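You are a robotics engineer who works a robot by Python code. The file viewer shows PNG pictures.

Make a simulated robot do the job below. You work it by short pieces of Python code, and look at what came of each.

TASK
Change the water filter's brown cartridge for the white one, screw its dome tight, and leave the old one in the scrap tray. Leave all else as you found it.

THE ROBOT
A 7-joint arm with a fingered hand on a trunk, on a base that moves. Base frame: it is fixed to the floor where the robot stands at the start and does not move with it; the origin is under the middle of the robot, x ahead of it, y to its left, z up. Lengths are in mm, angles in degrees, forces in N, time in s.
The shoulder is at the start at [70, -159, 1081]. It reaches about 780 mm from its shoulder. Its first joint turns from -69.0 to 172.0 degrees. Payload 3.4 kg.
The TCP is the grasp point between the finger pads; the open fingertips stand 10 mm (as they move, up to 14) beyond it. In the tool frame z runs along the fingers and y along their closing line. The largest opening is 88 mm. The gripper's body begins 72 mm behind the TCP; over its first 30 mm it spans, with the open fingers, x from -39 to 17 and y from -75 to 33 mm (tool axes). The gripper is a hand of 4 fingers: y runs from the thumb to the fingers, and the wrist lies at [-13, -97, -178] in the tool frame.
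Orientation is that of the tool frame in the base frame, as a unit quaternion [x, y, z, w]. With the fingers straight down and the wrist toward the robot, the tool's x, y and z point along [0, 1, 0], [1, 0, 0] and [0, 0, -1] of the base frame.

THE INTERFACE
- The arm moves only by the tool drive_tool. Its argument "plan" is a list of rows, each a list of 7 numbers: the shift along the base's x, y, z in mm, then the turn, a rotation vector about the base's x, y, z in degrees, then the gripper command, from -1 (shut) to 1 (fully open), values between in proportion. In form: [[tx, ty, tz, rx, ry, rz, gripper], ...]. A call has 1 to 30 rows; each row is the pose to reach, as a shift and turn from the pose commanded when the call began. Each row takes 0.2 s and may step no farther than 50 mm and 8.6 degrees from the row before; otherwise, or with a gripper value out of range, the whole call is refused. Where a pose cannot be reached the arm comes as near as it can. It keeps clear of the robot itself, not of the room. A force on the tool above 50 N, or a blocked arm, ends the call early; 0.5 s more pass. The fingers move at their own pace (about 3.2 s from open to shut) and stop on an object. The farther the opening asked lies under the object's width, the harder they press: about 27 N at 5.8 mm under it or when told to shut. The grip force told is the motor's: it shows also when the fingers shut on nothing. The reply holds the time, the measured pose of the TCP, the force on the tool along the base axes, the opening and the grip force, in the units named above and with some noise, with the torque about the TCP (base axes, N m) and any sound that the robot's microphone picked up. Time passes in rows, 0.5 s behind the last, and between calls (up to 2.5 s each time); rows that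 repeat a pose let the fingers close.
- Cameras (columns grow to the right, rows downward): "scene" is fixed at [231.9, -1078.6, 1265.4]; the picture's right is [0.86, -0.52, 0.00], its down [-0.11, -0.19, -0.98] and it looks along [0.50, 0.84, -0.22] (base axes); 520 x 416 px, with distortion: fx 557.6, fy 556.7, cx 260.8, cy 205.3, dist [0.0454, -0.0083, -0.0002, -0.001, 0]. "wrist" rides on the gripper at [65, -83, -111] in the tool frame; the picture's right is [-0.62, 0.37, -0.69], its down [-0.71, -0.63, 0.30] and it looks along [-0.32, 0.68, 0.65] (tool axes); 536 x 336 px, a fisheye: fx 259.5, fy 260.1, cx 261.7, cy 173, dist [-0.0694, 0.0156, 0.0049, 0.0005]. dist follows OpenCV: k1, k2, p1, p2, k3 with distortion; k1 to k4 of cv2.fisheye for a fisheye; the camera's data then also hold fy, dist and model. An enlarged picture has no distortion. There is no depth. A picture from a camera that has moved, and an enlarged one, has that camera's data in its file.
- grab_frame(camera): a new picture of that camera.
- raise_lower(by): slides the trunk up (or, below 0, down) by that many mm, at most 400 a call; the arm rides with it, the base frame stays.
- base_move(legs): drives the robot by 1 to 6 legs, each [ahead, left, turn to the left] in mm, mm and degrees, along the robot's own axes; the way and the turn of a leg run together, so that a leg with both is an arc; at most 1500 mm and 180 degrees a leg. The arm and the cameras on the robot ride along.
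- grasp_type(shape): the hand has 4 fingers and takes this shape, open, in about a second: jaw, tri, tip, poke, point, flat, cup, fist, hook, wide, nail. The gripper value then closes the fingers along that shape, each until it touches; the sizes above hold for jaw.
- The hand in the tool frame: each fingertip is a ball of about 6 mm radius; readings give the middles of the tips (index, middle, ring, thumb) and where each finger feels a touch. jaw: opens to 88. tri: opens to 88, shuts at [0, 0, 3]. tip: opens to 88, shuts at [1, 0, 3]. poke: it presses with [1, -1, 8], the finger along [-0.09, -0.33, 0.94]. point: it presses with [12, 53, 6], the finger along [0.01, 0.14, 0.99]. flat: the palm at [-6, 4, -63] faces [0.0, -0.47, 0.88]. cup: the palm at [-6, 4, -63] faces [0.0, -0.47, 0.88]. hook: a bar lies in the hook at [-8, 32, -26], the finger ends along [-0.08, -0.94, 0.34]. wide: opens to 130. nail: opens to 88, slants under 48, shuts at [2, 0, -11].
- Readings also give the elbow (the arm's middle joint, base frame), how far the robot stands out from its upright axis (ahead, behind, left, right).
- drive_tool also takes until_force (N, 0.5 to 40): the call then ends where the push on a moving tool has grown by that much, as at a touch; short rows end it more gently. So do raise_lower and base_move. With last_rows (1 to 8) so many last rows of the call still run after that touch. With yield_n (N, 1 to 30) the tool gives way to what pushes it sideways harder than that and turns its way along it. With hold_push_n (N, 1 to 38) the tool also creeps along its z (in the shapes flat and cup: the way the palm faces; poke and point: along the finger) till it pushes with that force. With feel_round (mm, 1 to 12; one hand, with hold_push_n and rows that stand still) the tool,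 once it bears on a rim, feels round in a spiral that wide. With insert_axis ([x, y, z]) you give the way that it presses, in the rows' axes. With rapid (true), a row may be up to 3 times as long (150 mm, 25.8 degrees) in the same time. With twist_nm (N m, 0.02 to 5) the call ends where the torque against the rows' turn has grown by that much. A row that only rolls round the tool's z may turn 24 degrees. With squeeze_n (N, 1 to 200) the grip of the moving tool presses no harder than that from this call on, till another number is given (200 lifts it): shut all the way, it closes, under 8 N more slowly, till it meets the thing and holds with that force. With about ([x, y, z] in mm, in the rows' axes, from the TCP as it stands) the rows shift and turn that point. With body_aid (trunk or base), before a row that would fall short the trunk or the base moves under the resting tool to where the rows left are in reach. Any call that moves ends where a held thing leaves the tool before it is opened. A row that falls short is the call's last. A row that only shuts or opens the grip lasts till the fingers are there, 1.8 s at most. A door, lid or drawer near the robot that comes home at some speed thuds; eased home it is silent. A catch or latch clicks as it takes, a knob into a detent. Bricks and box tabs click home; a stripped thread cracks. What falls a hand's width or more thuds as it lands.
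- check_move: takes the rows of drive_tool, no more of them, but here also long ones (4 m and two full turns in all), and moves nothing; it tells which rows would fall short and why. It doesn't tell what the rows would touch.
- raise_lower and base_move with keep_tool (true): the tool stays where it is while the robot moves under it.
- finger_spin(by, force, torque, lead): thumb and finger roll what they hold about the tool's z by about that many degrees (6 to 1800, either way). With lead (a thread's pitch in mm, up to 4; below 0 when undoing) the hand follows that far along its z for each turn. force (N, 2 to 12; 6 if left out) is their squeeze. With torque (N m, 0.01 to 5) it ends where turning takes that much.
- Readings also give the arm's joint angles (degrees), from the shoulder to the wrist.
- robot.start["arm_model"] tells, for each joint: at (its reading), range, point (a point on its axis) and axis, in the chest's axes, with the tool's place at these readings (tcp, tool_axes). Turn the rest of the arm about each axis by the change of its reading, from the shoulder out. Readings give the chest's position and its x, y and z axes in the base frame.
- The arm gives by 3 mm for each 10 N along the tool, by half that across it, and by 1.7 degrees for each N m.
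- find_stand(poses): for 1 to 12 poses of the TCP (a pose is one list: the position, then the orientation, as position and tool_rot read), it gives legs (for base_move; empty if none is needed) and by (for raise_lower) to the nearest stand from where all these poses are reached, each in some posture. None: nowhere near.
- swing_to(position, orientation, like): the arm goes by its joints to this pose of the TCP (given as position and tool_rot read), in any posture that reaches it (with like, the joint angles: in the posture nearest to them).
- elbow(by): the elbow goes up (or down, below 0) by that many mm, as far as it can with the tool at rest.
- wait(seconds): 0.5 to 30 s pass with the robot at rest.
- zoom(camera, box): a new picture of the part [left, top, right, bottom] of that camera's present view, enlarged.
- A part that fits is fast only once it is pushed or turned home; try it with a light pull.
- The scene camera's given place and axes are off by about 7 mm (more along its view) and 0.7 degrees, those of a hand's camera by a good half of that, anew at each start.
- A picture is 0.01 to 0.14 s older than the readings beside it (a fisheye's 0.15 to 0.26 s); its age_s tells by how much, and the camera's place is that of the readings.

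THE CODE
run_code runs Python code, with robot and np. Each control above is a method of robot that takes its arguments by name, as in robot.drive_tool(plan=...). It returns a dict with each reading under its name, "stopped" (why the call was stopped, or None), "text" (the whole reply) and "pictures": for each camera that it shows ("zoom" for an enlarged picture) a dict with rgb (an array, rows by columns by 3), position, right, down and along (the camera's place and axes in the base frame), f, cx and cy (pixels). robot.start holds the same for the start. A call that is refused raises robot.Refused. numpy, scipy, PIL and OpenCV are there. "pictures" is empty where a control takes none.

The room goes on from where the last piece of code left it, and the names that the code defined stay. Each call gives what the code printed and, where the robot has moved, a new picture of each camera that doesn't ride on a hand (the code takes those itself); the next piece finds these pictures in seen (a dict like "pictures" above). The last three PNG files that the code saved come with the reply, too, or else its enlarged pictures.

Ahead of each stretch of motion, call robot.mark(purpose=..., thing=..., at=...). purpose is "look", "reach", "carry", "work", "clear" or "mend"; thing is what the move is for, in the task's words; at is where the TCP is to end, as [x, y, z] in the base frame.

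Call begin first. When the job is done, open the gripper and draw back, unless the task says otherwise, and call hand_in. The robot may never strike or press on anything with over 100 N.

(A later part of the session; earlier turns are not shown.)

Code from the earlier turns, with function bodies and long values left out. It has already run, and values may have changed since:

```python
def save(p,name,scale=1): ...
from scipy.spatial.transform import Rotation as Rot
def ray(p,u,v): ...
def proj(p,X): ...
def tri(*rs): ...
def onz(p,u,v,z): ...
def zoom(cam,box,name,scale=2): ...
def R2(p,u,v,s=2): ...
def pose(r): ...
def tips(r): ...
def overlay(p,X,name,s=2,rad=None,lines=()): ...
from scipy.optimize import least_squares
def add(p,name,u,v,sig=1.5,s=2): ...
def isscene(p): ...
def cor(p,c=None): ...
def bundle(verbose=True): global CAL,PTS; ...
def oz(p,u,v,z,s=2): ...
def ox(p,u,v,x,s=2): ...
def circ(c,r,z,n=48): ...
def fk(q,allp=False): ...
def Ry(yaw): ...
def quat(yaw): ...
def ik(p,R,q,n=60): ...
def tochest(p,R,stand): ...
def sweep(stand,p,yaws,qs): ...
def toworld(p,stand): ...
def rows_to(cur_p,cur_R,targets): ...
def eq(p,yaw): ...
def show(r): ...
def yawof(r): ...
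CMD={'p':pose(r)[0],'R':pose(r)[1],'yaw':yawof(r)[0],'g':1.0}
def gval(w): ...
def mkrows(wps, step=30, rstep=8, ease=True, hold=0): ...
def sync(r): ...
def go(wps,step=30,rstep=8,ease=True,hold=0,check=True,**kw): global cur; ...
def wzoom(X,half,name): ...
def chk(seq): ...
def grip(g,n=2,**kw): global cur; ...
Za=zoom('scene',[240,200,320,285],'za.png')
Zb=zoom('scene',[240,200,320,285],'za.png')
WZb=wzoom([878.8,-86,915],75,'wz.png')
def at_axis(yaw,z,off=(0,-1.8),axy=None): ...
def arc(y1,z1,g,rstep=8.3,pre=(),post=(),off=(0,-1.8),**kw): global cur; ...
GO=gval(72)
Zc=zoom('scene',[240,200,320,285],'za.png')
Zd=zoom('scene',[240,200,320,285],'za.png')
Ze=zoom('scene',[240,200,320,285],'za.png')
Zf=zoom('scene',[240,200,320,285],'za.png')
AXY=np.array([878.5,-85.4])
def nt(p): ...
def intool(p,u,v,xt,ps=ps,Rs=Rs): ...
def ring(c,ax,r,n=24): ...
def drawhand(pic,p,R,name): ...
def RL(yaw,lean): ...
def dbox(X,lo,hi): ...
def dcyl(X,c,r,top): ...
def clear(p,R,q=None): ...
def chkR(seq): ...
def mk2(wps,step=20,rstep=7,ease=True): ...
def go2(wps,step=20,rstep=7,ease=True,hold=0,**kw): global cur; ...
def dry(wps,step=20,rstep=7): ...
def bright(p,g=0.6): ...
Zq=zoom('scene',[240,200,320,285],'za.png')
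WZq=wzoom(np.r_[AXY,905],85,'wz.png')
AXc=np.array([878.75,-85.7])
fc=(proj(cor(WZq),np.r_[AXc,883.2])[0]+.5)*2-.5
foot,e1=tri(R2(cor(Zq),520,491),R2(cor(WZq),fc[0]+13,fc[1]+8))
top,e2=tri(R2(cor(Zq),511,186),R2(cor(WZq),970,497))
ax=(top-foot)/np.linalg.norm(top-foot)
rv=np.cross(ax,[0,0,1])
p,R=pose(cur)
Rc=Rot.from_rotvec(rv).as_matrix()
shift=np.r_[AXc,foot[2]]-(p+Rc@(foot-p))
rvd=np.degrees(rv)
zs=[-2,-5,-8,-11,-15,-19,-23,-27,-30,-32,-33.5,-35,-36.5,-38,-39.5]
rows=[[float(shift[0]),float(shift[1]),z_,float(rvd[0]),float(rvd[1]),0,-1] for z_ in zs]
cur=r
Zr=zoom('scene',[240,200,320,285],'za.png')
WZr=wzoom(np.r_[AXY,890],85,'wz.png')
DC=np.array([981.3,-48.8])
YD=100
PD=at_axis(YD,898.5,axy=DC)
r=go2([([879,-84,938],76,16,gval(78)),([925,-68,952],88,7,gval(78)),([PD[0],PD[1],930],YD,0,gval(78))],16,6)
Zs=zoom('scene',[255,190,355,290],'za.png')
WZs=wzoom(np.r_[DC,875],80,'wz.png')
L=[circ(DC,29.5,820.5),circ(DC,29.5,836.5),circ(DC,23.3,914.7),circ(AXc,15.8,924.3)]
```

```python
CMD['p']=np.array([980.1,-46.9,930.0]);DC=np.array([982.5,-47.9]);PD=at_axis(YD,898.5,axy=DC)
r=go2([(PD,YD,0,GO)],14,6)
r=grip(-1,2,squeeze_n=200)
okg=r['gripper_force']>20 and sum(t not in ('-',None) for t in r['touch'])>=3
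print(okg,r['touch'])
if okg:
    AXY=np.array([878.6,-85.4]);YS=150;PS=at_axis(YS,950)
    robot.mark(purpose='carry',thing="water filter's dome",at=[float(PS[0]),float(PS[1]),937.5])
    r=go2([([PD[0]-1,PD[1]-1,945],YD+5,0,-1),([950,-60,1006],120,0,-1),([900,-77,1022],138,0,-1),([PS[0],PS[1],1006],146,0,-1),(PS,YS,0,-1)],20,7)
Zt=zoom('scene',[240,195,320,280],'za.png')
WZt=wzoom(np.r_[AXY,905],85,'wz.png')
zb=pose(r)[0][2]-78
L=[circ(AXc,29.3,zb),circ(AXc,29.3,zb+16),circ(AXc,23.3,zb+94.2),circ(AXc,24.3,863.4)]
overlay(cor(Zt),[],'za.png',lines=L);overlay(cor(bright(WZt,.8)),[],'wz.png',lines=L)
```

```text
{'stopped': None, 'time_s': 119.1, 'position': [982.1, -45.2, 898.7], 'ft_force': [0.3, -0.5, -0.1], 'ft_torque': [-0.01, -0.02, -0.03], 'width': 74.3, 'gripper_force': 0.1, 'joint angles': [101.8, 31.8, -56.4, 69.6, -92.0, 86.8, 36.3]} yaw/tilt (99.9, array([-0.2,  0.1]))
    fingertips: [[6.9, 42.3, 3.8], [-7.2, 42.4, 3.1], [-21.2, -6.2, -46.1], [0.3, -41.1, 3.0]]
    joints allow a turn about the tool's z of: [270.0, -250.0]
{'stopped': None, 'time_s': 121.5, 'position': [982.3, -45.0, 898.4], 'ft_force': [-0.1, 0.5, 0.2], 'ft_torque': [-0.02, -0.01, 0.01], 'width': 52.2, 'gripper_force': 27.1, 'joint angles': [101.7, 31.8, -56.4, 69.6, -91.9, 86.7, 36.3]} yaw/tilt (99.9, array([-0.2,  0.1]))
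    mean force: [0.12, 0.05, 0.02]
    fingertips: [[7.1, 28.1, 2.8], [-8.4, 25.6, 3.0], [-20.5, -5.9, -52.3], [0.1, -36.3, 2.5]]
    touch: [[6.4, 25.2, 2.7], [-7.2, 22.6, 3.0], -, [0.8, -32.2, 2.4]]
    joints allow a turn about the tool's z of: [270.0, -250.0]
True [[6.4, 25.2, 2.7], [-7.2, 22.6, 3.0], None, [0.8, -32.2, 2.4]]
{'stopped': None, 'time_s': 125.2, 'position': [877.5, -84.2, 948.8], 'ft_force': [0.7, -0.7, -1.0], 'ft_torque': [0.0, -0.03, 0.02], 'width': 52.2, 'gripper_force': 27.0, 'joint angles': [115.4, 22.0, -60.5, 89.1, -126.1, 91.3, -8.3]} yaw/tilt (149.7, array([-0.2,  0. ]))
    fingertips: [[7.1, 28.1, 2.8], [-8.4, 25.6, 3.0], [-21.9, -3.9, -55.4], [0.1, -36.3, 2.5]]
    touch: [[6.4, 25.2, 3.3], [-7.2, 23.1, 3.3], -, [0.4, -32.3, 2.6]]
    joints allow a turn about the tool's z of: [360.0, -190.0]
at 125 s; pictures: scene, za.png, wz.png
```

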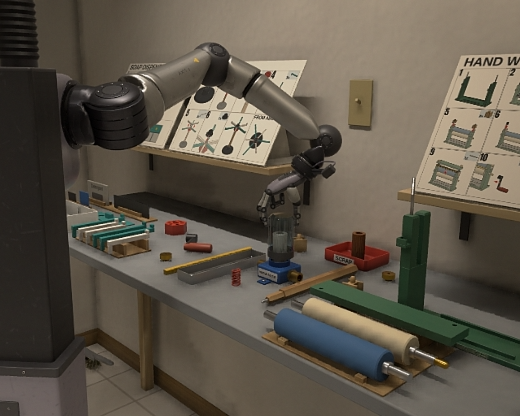

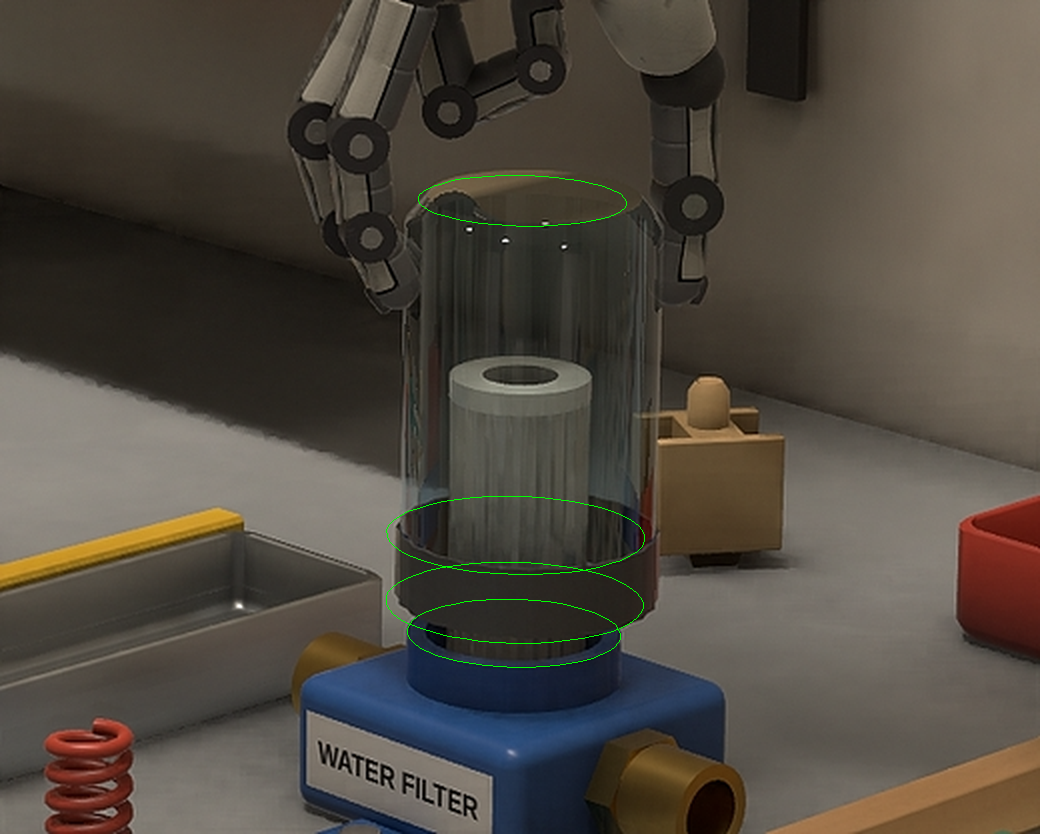

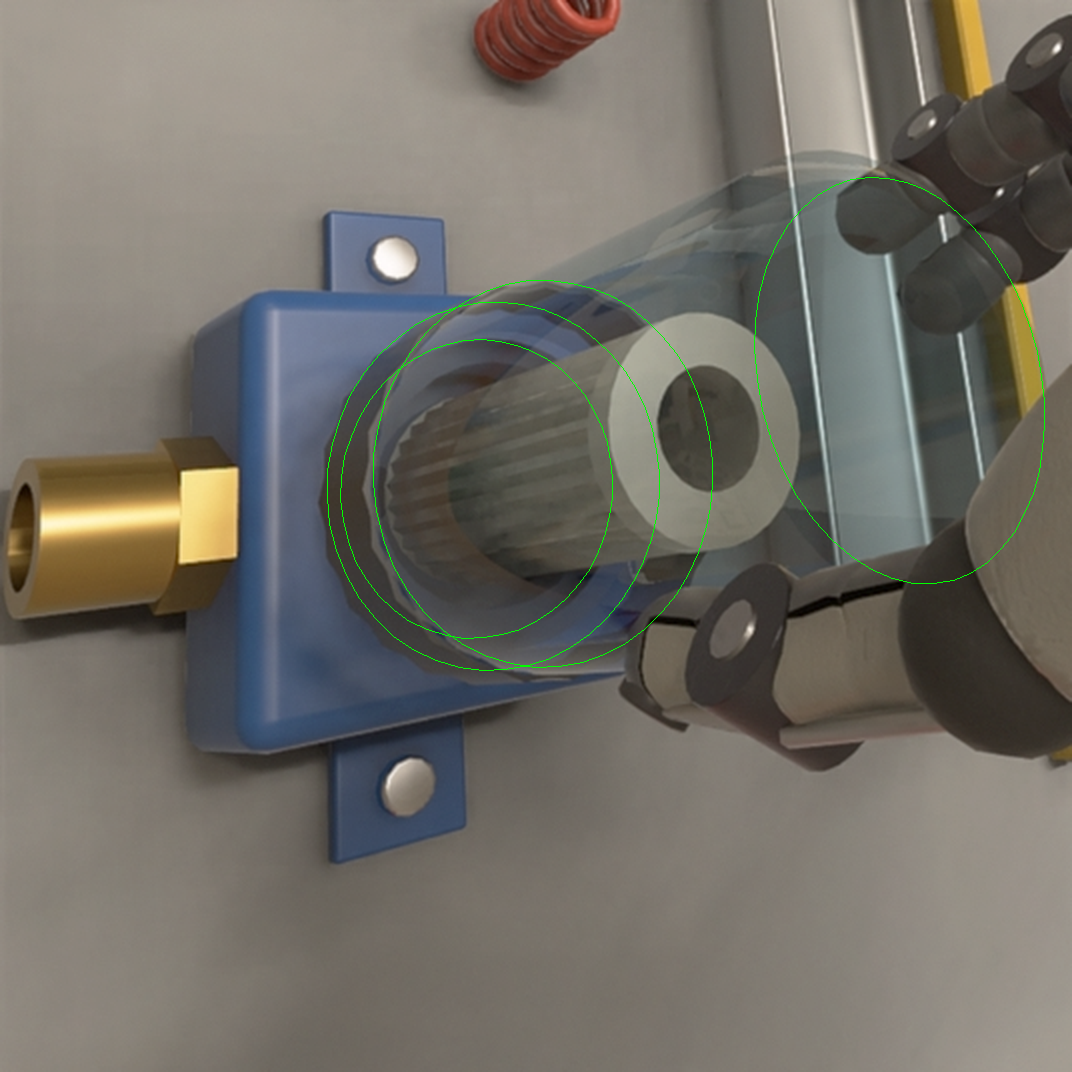

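```python
bm=(oz(WZt,396,258,827.1)+oz(WZt,410,785,827.1))/2;print('bolt mid as seen',bm)
def fitc(pic,pts,z):
    X=np.array([oz(pic,u,v,z)[:2] for u,v in pts]);s=least_squares(lambda c:np.linalg.norm(X-c,axis=1)-29.3,X.mean(0)*0+AXc);return s.x,s.fun
save(bright(WZt,.7),'wz.png',2)
print(fitc(WZt,[(319,502),(324,452),(328,553),(350,598),(383,638),(426,667),(476,682),(338,407),(360,370)],871.6))
print(fitc(WZt,[(363,490),(368,440),(372,545),(393,592),(430,635),(476,665),(530,680),(548,283),(500,287),(688,580)],887.6))
p,R=pose(cur);tc=np.array([t for t in cur['touch'] if t is not None])
s=least_squares(lambda c:np.linalg.norm(tc[:,:2]-c[:2],axis=1)-c[2],[0,0,29]);print(s.x,p+R@np.r_[s.x[:2],0])
o,d=R2(cor(Zt),526.5,598);s=((AXc-o[:2])@d[:2])/(d[:2]@d[:2]);print('scene',o+s*d)
```

```text
bolt mid as seen [878.18 -83.99 827.1 ]
(array([879.81, -86.96]), array([ 0.02, -0.02, -0.11, -0.35, -0.25,  0.06,  0.62,  0.19,  0.32]))
(array([880.11, -87.09]), array([ 0.14, -0.02,  0.13,  0.08, -0.09,  0.01,  0.42,  0.4 ,  0.41,  0.56]))
[ 3.89 -3.6  28.91] [878.65 -89.37 948.79]
scene [881.01 -87.19 871.78]
at 125 s; pictures: wz.png
```

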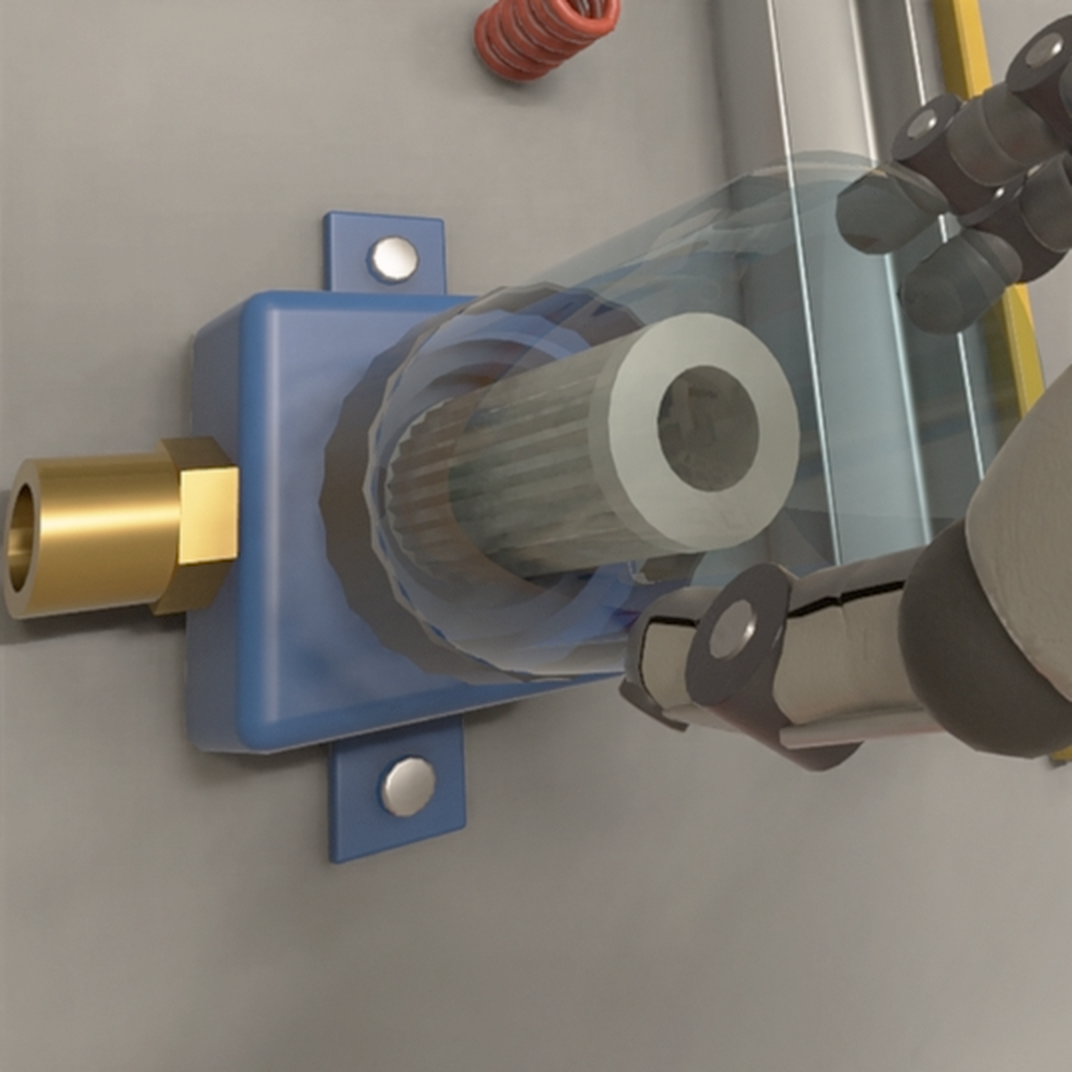

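```python
x,y=CMD['p'][:2]+[-1.5,2.4]
rows=[[-1.5,2.4,z_,0,0,0,-1] for z_ in(-2,-4,-6,-8,-9.5,-11,-12,-13,-14,-15,-16,-17,-18)]
r=robot.drive_tool(plan=rows,until_force=4);cur=r;show(r)
CMD['p']=np.array([x,y,r['position'][2]])
Zu=zoom('scene',[240,200,320,285],'za.png')
WZu=wzoom(np.r_[AXY,905],85,'wz.png')
```

```text
{'stopped': "stopped in row 8: the force on the tool changed by as much as was asked; the commanded pose now lies on the row's line, as far along as the tool got", 'time_s': 127.3, 'position': [876.8, -80.8, 941.3], 'ft_force': [0.1, -0.4, 0.6], 'ft_torque': [-0.01, 0.02, 0.01], 'width': 49.5, 'gripper_force': 27.4, 'joint angles': [114.4, 22.2, -59.5, 89.0, -125.4, 90.4, -8.4]} yaw/tilt (149.7, array([-0.2,  0. ]))
    fingertips: [[6.9, 26.1, 2.6], [-8.4, 25.6, 3.0], [-20.9, -3.3, -54.5], [0.1, -36.3, 2.5]]
    touch: [[6.0, 24.0, 3.8], [-7.5, 22.6, 2.5], -, [0.8, -33.8, 1.7]]
    joints allow a turn about the tool's z of: [360.0, -190.0]
    stopped in row 8: the force on the tool changed by as much as was asked; the commanded pose now lies on the row's line, as far along as the tool got
at 127 s; pictures: scene, za.png, wz.png
```

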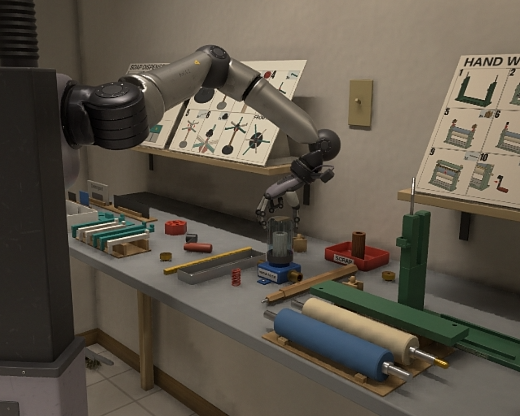

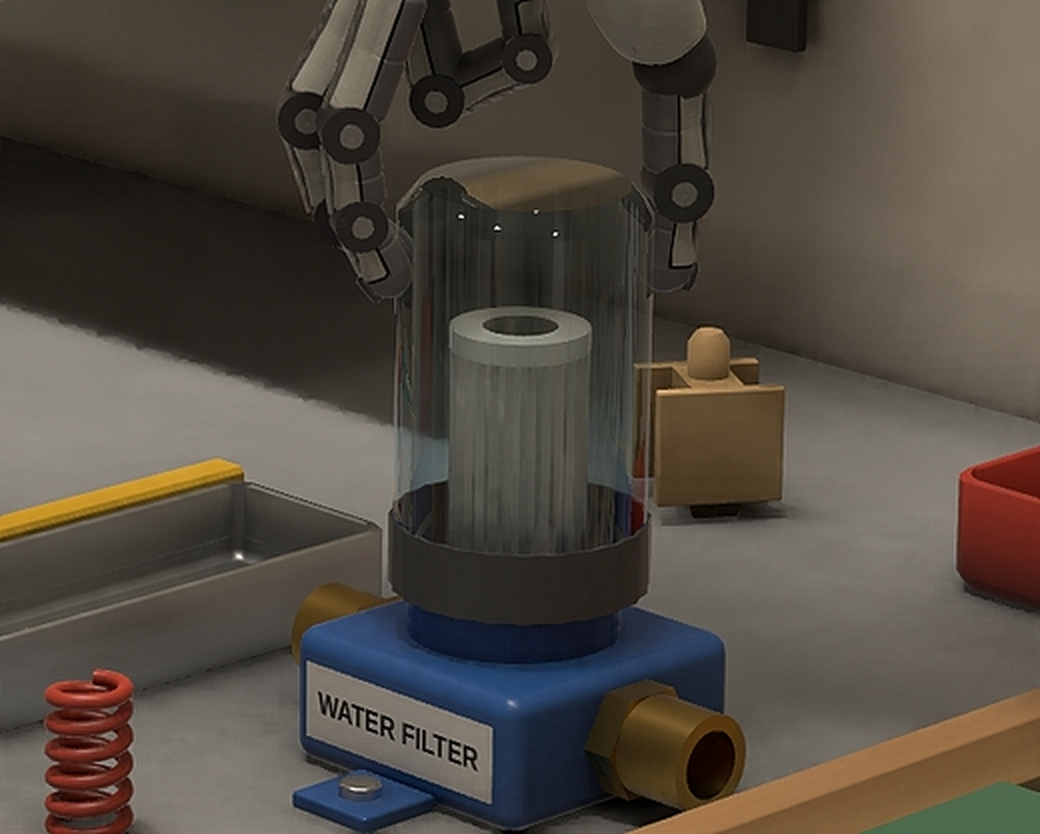

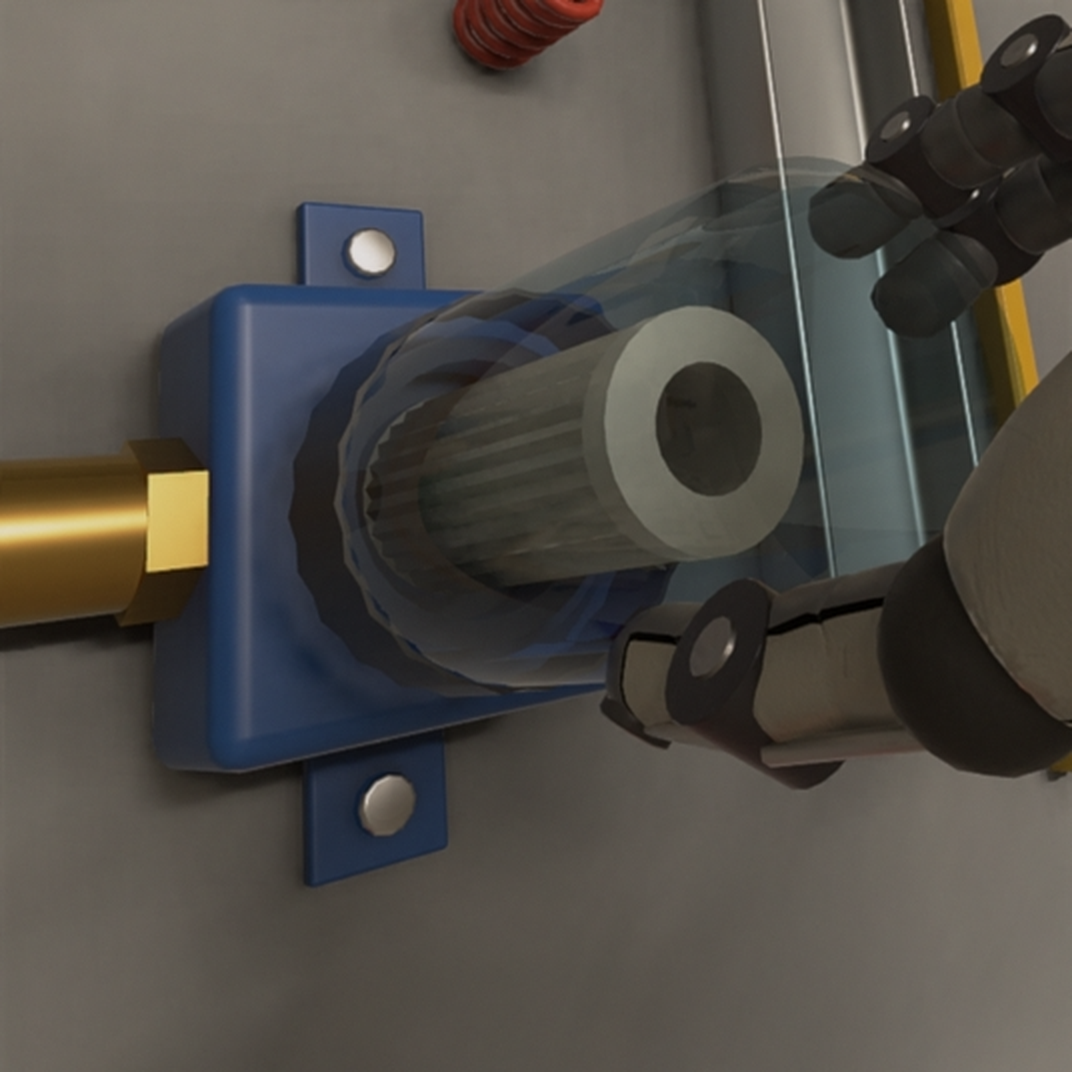

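```python
bm=(oz(WZu,373,251,827.1)+oz(WZu,389,804,827.1))/2;print('bolt mid as seen',bm, 'white top',oz(WZu,709,429,924.4))
print(fitc(WZu,[(289,512),(294,462),(298,562),(320,608),(353,648),(397,677),(447,692),(308,417),(330,380)],863.6))
# reference: dome on its thread at the same hand angle
bm0=(oz(WZb,202,251,827.1)+oz(WZb,241,930,827.1))/2;print('ref bolts',bm0,'brown top',oz(WZb,644,461,924.4))
print(fitc(WZb,[(87,560),(94,495),(116,438),(96,622),(122,683),(162,733),(215,771)],854.3))
for pic,row in((Zu,560),(Ze,580),(Za,610),(Zf,560)):
    a=np.asarray(pic['rgb']).astype(float)[row//2-3:row//2+3].mean((0,2));gr=np.abs(np.diff(a))
    print([ (np.argmax(gr[lo:hi])+lo+.5) for lo,hi in((188,198),(318,328))])
```

```text
bolt mid as seen [878.37 -84.05 827.1 ] white top [878.85 -84.67 924.4 ]
(array([879.27, -84.65]), array([ 0.1 ,  0.01, -0.05, -0.27, -0.21, -0.03,  0.47,  0.13,  0.15]))
ref bolts [878.64 -85.45 827.1 ] brown top [879.3  -85.88 924.4 ]
(array([878.53, -85.99]), array([-0.06,  0.11,  0.22, -0.18, -0.21, -0.08,  0.39]))
[np.float64(193.5), np.float64(323.5)]
[np.float64(192.5), np.float64(319.5)]
[np.float64(192.5), np.float64(320.5)]
[np.float64(189.5), np.float64(321.5)]
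at 127 s; pictures: none, as the robot has not moved
```

```python
robot.mark(purpose='work',thing="water filter's dome",at=[875.6,-80.5,937.3])
rows=[[-1.2,0.3,0,0,0,0,-1]]*7
r=robot.drive_tool(plan=rows,hold_push_n=4);cur=r;show(r)
CMD['p']=np.r_[CMD['p'][:2]+[-1.2,.3],r['position'][2]]
Zv=zoom('scene',[240,200,320,285],'za.png')
```

```text
{'stopped': None, 'time_s': 129.1, 'position': [876.0, -81.1, 937.2], 'ft_force': [-1.2, 1.8, -2.3], 'ft_torque': [0.0, 0.03, 0.0], 'width': 49.5, 'gripper_force': 27.3, 'joint angles': [114.1, 22.3, -59.1, 89.1, -125.1, 90.0, -8.6]} yaw/tilt (149.7, array([-0.2,  0. ]))
    mean force: [0.25, 0.38, 0.22]
    fingertips: [[6.9, 26.1, 2.6], [-8.4, 25.6, 3.0], [-20.9, -3.3, -54.5], [0.1, -36.3, 2.5]]
    touch: [[6.1, 24.4, 2.8], [-8.9, 22.4, 2.7], -, [1.3, -33.2, 2.5]]
    joints allow a turn about the tool's z of: [360.0, -190.0]
at 129 s; pictures: scene, za.png
```

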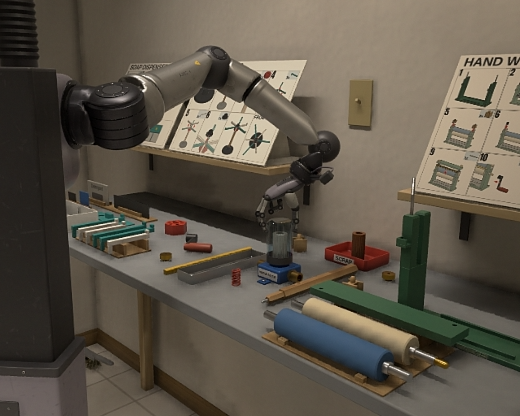

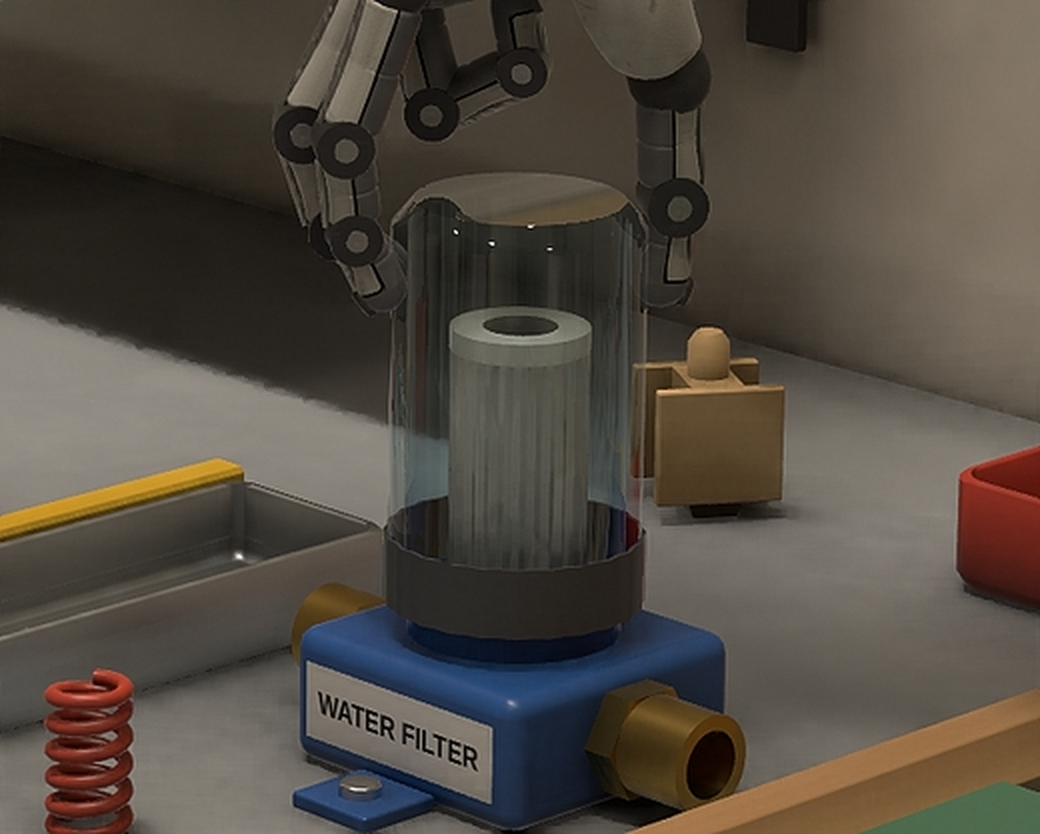

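```python
AXY=np.array([878.4,-85.0])
robot.mark(purpose='work',thing="water filter's dome",at=[878.4,-86,931])
r=arc(-90,CMD['p'][2]-1.0,-1,off=(1.3,-4.4),hold_push_n=4,twist_nm=0.5)
Zw=zoom('scene',[240,200,320,285],'za.png')
def hl(pic):
    a=np.asarray(pic['rgb']).astype(float).mean(2);out=[]
    for lo,hi in((240,252),(269,281)):
        b=a[112:146,lo:hi];b=np.clip(b-(b.max()+np.median(b))/2,0,None);out.append((b.sum(1)@np.arange(112,146))/b.sum())
    return np.array(out)
H0=hl(Za)
for n_,pic in(('240',Zb),('480',Zc),('720',Zd),('960',Ze),('start',Zv),('now',Zw)): print(n_,(H0-hl(pic))/2.17)
```

```text
{'stopped': None, 'time_s': 135.7, 'position': [876.8, -88.9, 935.7], 'ft_force': [-1.8, -1.3, 2.4], 'ft_torque': [-0.02, 0.01, 0.04], 'width': 49.6, 'gripper_force': 27.1, 'joint angles': [120.0, -3.3, -47.8, 113.2, 12.8, -35.7, 99.9]} yaw/tilt (-90.0, array([-0.1,  0.1]))
    fingertips: [[6.9, 26.1, 2.6], [-8.2, 24.6, 3.5], [-20.9, -3.3, -54.5], [0.2, -36.6, 2.8]]
    touch: [[5.6, 23.8, 3.1], [-8.0, 21.5, 2.8], -, [0.8, -33.4, 1.4]]
    joints allow a turn about the tool's z of: [130.0, -360.0]
240 [ 1.63 -8.11]
480 [ 3.44 -6.32]
720 [ 5.15 -4.76]
960 [ 6.69 -3.09]
start [ 7.51 -2.17]
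now [5.84 2.48]
at 136 s; pictures: scene, za.png
```

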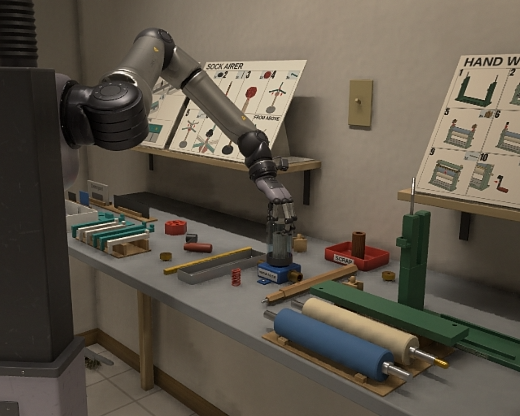

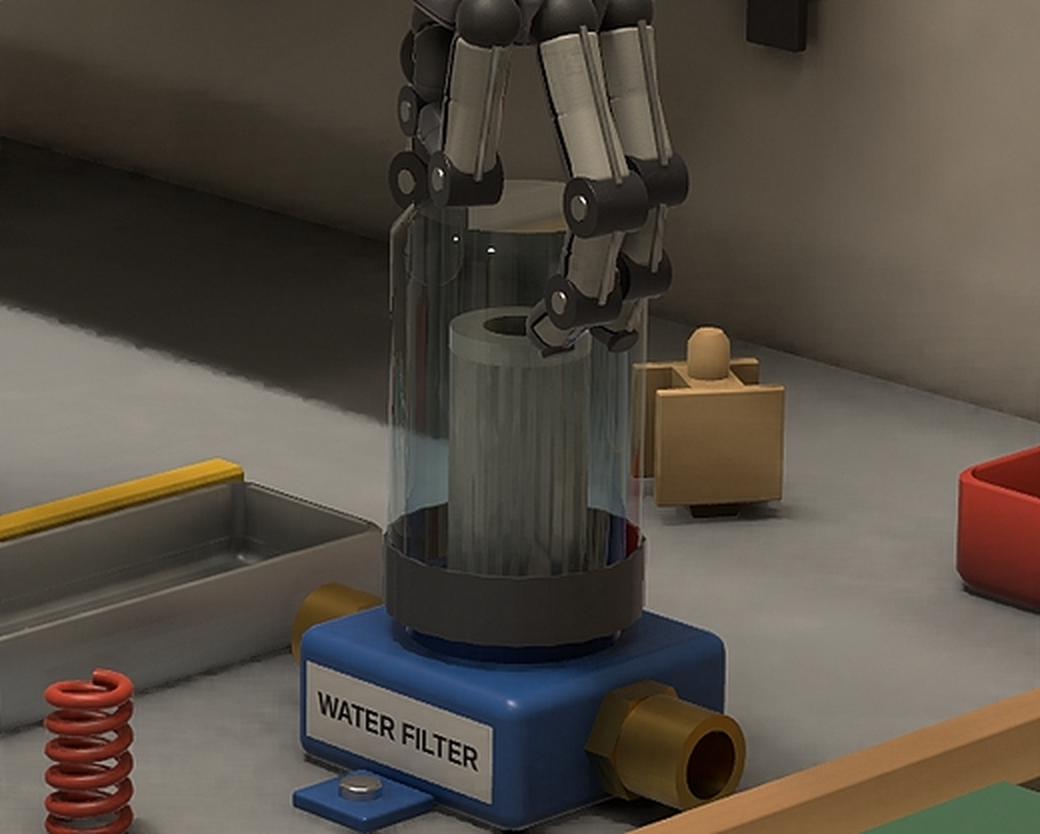

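```python
AXY=np.array([878.1,-85.2]);CMD['p']=np.array([877.3,-89.0,935.0]);CMD['yaw']=-90;CMD['R']=Ry(-90)
zz=935.5
for i in range(3):
    r=arc(150,zz,GO,rstep=18,pre=[GO],post=[-1,-1])
    if r['stopped'] or r['gripper_force']<20: break
    zz-=1.67
    r=arc(-90,zz-0.3,-1,twist_nm=0.5)
    Zx=zoom('scene',[240,200,320,285],'za.png');print('height left',((H0-hl(Zx))/2.17)[0])
    if r['stopped']: break
```

```text
{'stopped': None, 'time_s': 143.7, 'position': [877.5, -83.1, 934.8], 'ft_force': [2.4, -0.4, 0.1], 'ft_torque': [-0.06, -0.04, 0.0], 'width': 42.9, 'gripper_force': 26.8, 'joint angles': [115.0, 23.9, -57.8, 88.3, -126.9, 88.5, -7.7]} yaw/tilt (149.8, array([ 0.1, -0.1]))
    mean force: [0.57, 0.27, 0.16]
    fingertips: [[6.9, 29.6, 3.0], [-8.5, 29.8, 2.7], [-20.3, -4.6, -54.8], [0.9, -31.8, 3.0]]
    touch: [[7.3, 26.9, 3.0], [-7.3, 26.8, 3.0], -, [-0.7, -29.8, 2.8]]
    joints allow a turn about the tool's z of: [360.0, -190.0]
{'stopped': None, 'time_s': 150.2, 'position': [877.5, -85.8, 931.8], 'ft_force': [-1.7, 1.8, 0.4], 'ft_torque': [-0.03, -0.02, 0.04], 'width': 42.1, 'gripper_force': 27.0, 'joint angles': [118.3, -4.4, -48.5, 112.7, 16.4, -35.9, 98.0]} yaw/tilt (-90.1, array([0.2, 0.2]))
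    fingertips: [[7.6, 28.6, 3.8], [-6.4, 29.5, 2.3], [-21.5, -3.2, -54.6], [-0.1, -32.4, 3.6]]
    touch: [[6.7, 25.6, 3.1], [-5.9, 26.2, 3.1], -, [0.0, -30.0, 1.4]]
    joints allow a turn about the tool's z of: [130.0, -360.0]
height left 4.11830927109757
{'stopped': None, 'time_s': 156.5, 'position': [878.5, -85.6, 933.4], 'ft_force': [2.1, -3.0, 0.5], 'ft_torque': [-0.02, -0.06, 0.04], 'width': 43.0, 'gripper_force': 27.5, 'joint angles': [114.8, 24.0, -57.7, 88.3, -126.8, 88.2, -7.8]} yaw/tilt (149.8, array([ 0. , -0.3]))
    mean force: [1.85, -2.45, 0.18]
    fingertips: [[7.9, 29.7, 3.4], [-8.5, 31.2, 2.6], [-20.8, -6.3, -52.2], [-0.2, -32.2, 3.0]]
    touch: [[6.4, 26.6, 3.2], [-7.4, 27.4, 3.0], -, [-0.5, -27.8, 1.9]]
    joints allow a turn about the tool's z of: [360.0, -190.0]
{'stopped': None, 'time_s': 163.0, 'position': [879.7, -85.7, 931.0], 'ft_force': [1.3, 2.7, 0.4], 'ft_torque': [-0.02, -0.01, 0.08], 'width': 41.7, 'gripper_force': 27.3, 'joint angles': [118.0, -4.8, -48.8, 112.7, 17.2, -35.9, 97.6]} yaw/tilt (-90.2, array([0.6, 0.2]))
    fingertips: [[7.9, 29.7, 3.4], [-7.2, 30.0, 3.0], [-22.1, -3.9, -56.4], [-0.8, -32.2, 2.2]]
    touch: [[6.6, 27.0, 3.2], [-7.0, 28.2, 3.7], -, [-0.8, -29.9, 2.4]]
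    joints allow a turn about the tool's z of: [130.0, -360.0]
height left 2.54007745857436
{'stopped': None, 'time_s': 169.7, 'position': [876.7, -85.3, 930.6], 'ft_force': [-2.3, -0.8, -0.3], 'ft_torque': [-0.01, -0.01, 0.02], 'width': 44.3, 'gripper_force': 27.2, 'joint angles': [115.6, 24.7, -56.7, 88.2, -127.9, 87.3, -7.4]} yaw/tilt (150.3, array([-0.2,  0. ]))
    mean force: [-0.59, -0.37, 0.16]
    fingertips: [[7.3, 29.0, 3.5], [-8.0, 28.6, 2.4], [-20.4, -5.7, -52.6], [0.6, -32.7, 3.6]]
    touch: [[6.1, 25.9, 2.6], [-7.7, 25.6, 2.8], -, [0.6, -29.3, 2.7]]
    joints allow a turn about the tool's z of: [360.0, -190.0]
{'stopped': None, 'time_s': 176.4, 'position': [878.9, -86.7, 928.5], 'ft_force': [1.9, -0.5, 1.9], 'ft_torque': [-0.03, 0.05, 0.01], 'width': 42.6, 'gripper_force': 27.5, 'joint angles': [117.0, -4.9, -49.3, 112.3, 18.7, -36.3, 96.4]} yaw/tilt (-90.1, array([ 0., -0.]))
    fingertips: [[8.5, 28.4, 2.2], [-5.3, 28.8, 3.1], [-20.3, -4.3, -55.0], [-1.0, -33.6, 3.1]]
    touch: [[7.0, 25.2, 3.0], [-4.8, 26.0, 3.4], -, [-2.8, -31.0, 2.7]]
    joints allow a turn about the tool's z of: [130.0, -360.0]
height left 0.9215011424174036
at 176 s; pictures: scene, za.png
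```

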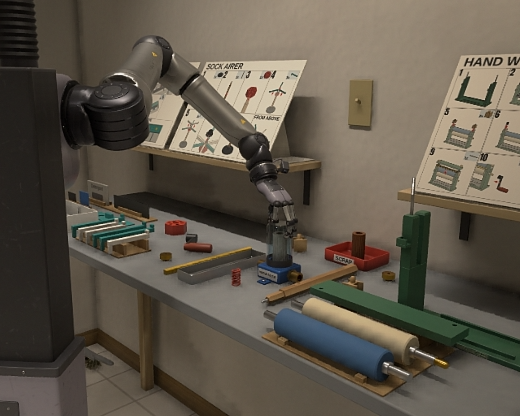

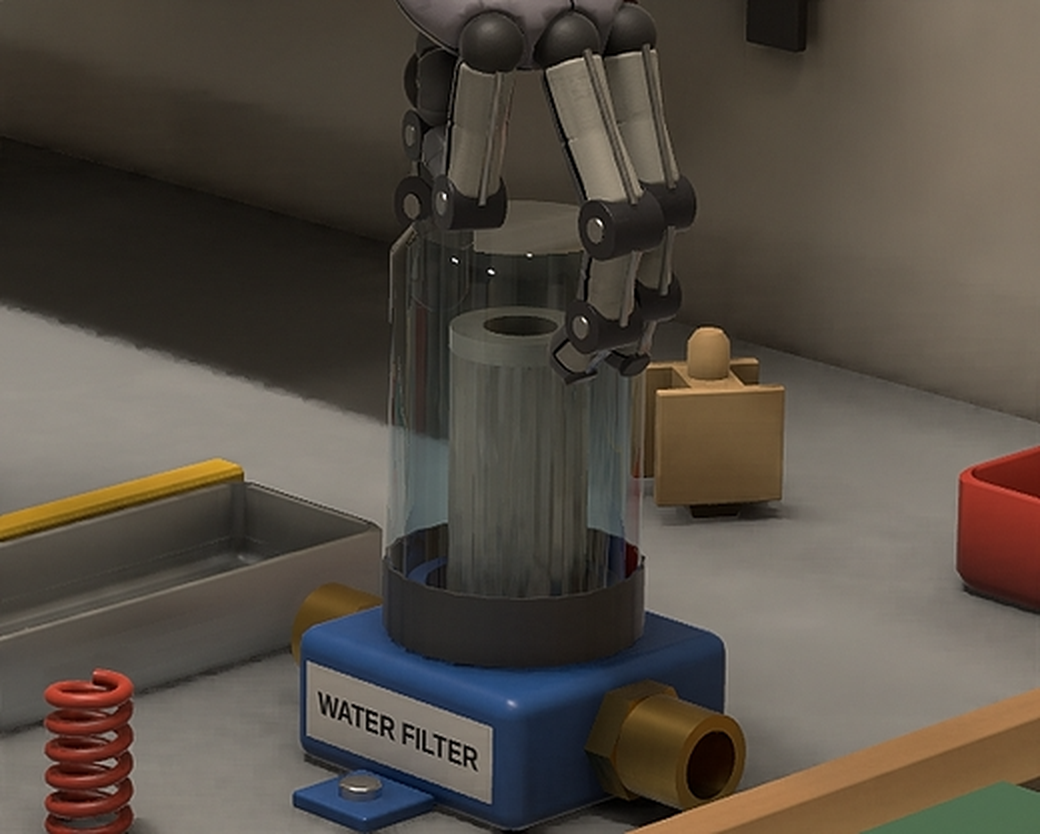

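```python
r=arc(110,930.3,GO,rstep=18,pre=[GO],post=[-1,-1])
if not r['stopped'] and r['gripper_force']>20:
    ys=[106]+list(np.arange(98,15,-8.))+list(np.arange(12,-40,-3.))
    p0_=CMD['p'].copy()
    rows=[[float(v) for v in list(at_axis(y,930.3-min(1.1,(110-y)/110))-p0_)+[0,0,y-110,-1]] for y in ys];print(len(rows))
    r=robot.drive_tool(plan=rows,twist_nm=0.5);cur=r;show(r);sync(r)
Zy=zoom('scene',[240,200,320,285],'za.png');print('height left',((H0-hl(Zy))/2.17)[0])
WZy=wzoom(np.r_[AXY,880],60,'wz.png');save(bright(WZy,.7),'wz.png',2)
```

```text
{'stopped': None, 'time_s': 182.6, 'position': [877.2, -84.9, 929.3], 'ft_force': [0.4, 0.3, 0.9], 'ft_torque': [-0.1, -0.01, -0.08], 'width': 42.9, 'gripper_force': 27.0, 'joint angles': [123.1, 28.5, -59.7, 99.3, -110.6, 80.0, 13.3]} yaw/tilt (109.8, array([-0.2,  0.1]))
    mean force: [-0.14, -0.62, -0.38]
    fingertips: [[8.3, 29.4, 2.7], [-7.1, 29.9, 3.1], [-19.9, -6.3, -51.7], [1.4, -32.7, 3.5]]
    touch: [[6.9, 26.8, 2.5], [-7.5, 26.5, 3.2], -, [-0.1, -28.9, 2.9]]
    joints allow a turn about the tool's z of: [330.0, -230.0]
30
{'stopped': 'stopped in row 25: the torque grew by the amount asked; the commanded pose is now the measured one', 'time_s': 189.2, 'position': [880.9, -84.7, 928.5], 'ft_force': [0.0, 2.8, -0.3], 'ft_torque': [0.0, -0.02, 0.48], 'width': 41.2, 'gripper_force': 27.0, 'joint angles': [131.3, 6.4, -46.5, 134.7, -14.3, 27.0, 55.7]} yaw/tilt (-16.8, array([0. , 0.3]))
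    fingertips: [[8.2, 28.8, 3.4], [-6.5, 30.2, 3.7], [-22.9, -3.3, -55.3], [-0.9, -33.0, 2.3]]
    touch: [[7.2, 26.0, 3.0], [-7.3, 27.4, 3.5], -, [-0.8, -29.7, 2.4]]
    joints allow a turn about the tool's z of: [200.0, -360.0]
    stopped in row 25: the torque grew by the amount asked; the commanded pose is now the measured one
height left 0.0015320129424344696
at 189 s; pictures: scene, za.png, wz.png
```

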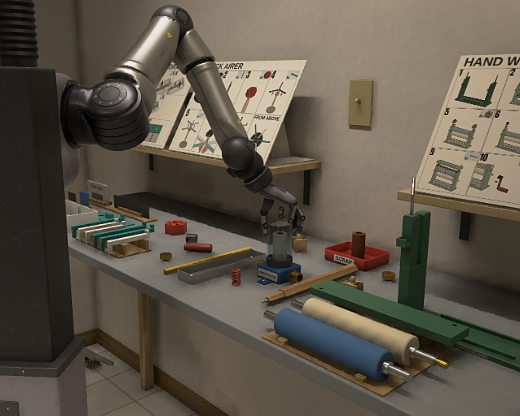

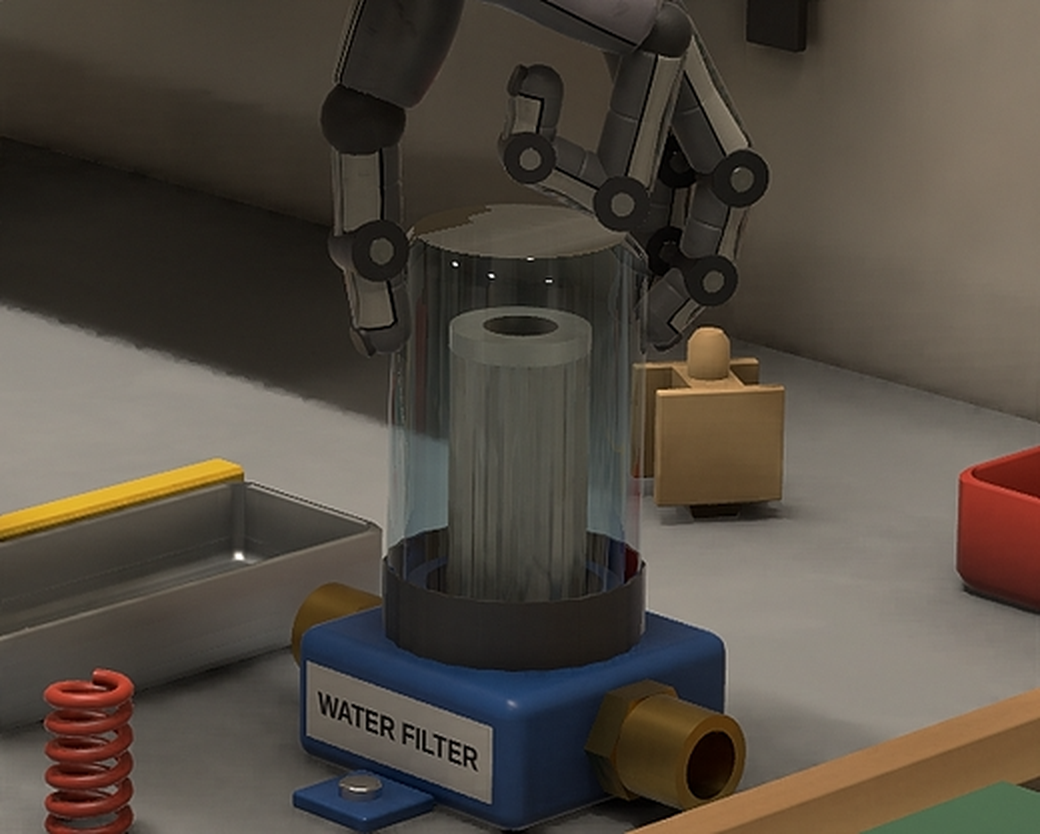

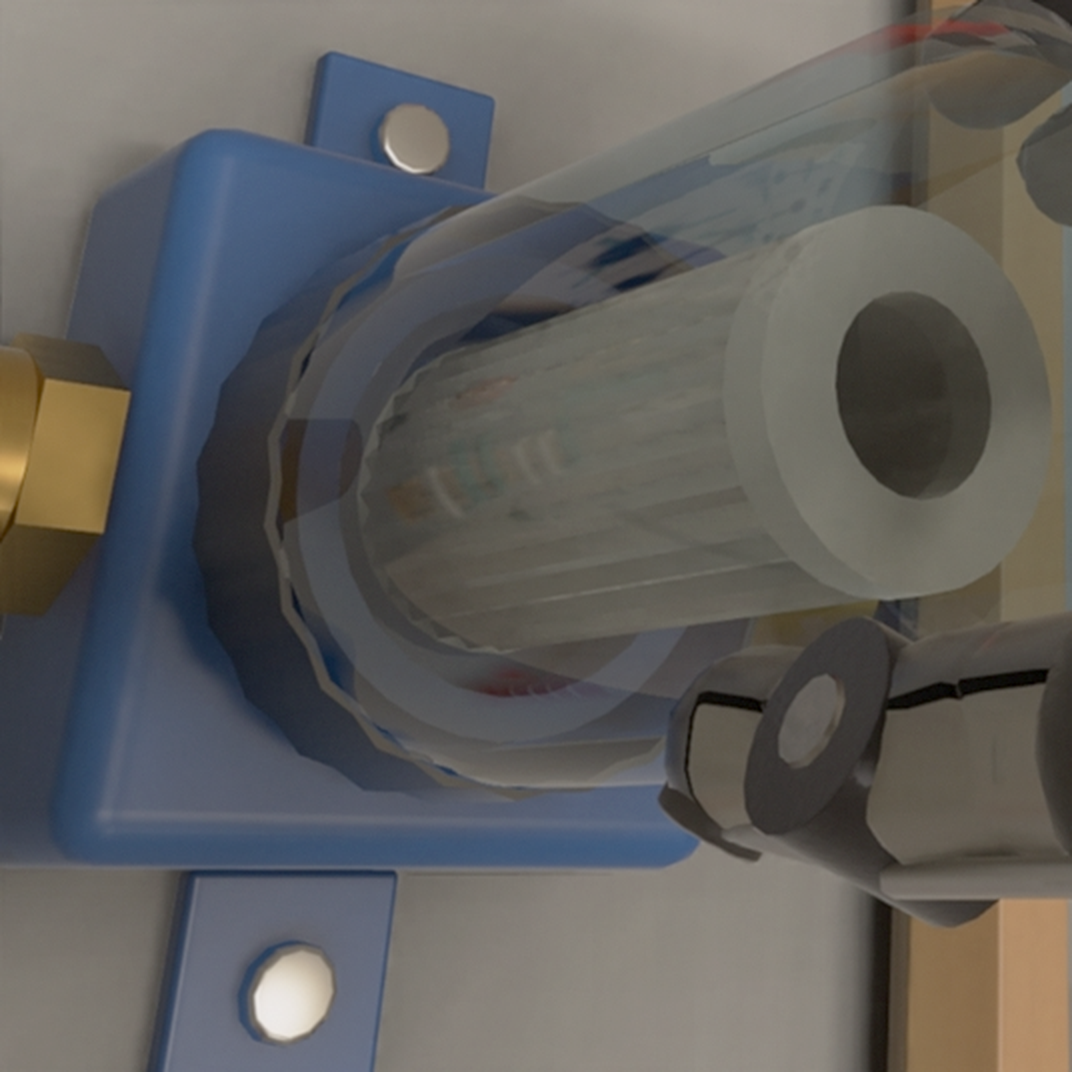

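```python
rows=[[0,0,0,0,0,-float(a),-1] for a in np.arange(1,13)]
r=robot.drive_tool(plan=rows,twist_nm=0.5);cur=r;show(r);sync(r)
Zz=zoom('scene',[240,200,320,285],'za.png');print('height left',((H0-hl(Zz))/2.17)[0])
WZz=wzoom(np.r_[AXY,880],60,'wz.png');save(bright(WZz,.7),'wz.png',2)
```

```text
{'stopped': 'stopped in row 6: the torque grew by the amount asked; the commanded pose is now the measured one', 'time_s': 191.5, 'position': [880.8, -84.4, 928.5], 'ft_force': [-0.1, -0.2, 0.7], 'ft_torque': [0.03, -0.03, 0.8], 'width': 41.0, 'gripper_force': 26.9, 'joint angles': [130.9, 5.5, -46.0, 134.4, -12.1, 25.2, 56.7]} yaw/tilt (-19.2, array([0. , 0.2]))
    fingertips: [[8.2, 28.8, 3.4], [-7.6, 29.9, 4.8], [-22.9, -3.3, -55.3], [-1.7, -33.0, 2.3]]
    touch: [[6.8, 26.0, 2.3], [-5.7, 26.6, 3.2], -, [-1.9, -30.2, 2.1]]
    joints allow a turn about the tool's z of: [200.0, -360.0]
    stopped in row 6: the torque grew by the amount asked; the commanded pose is now the measured one
height left 0.0006322850766413517
at 192 s; pictures: scene, za.png, wz.png
```

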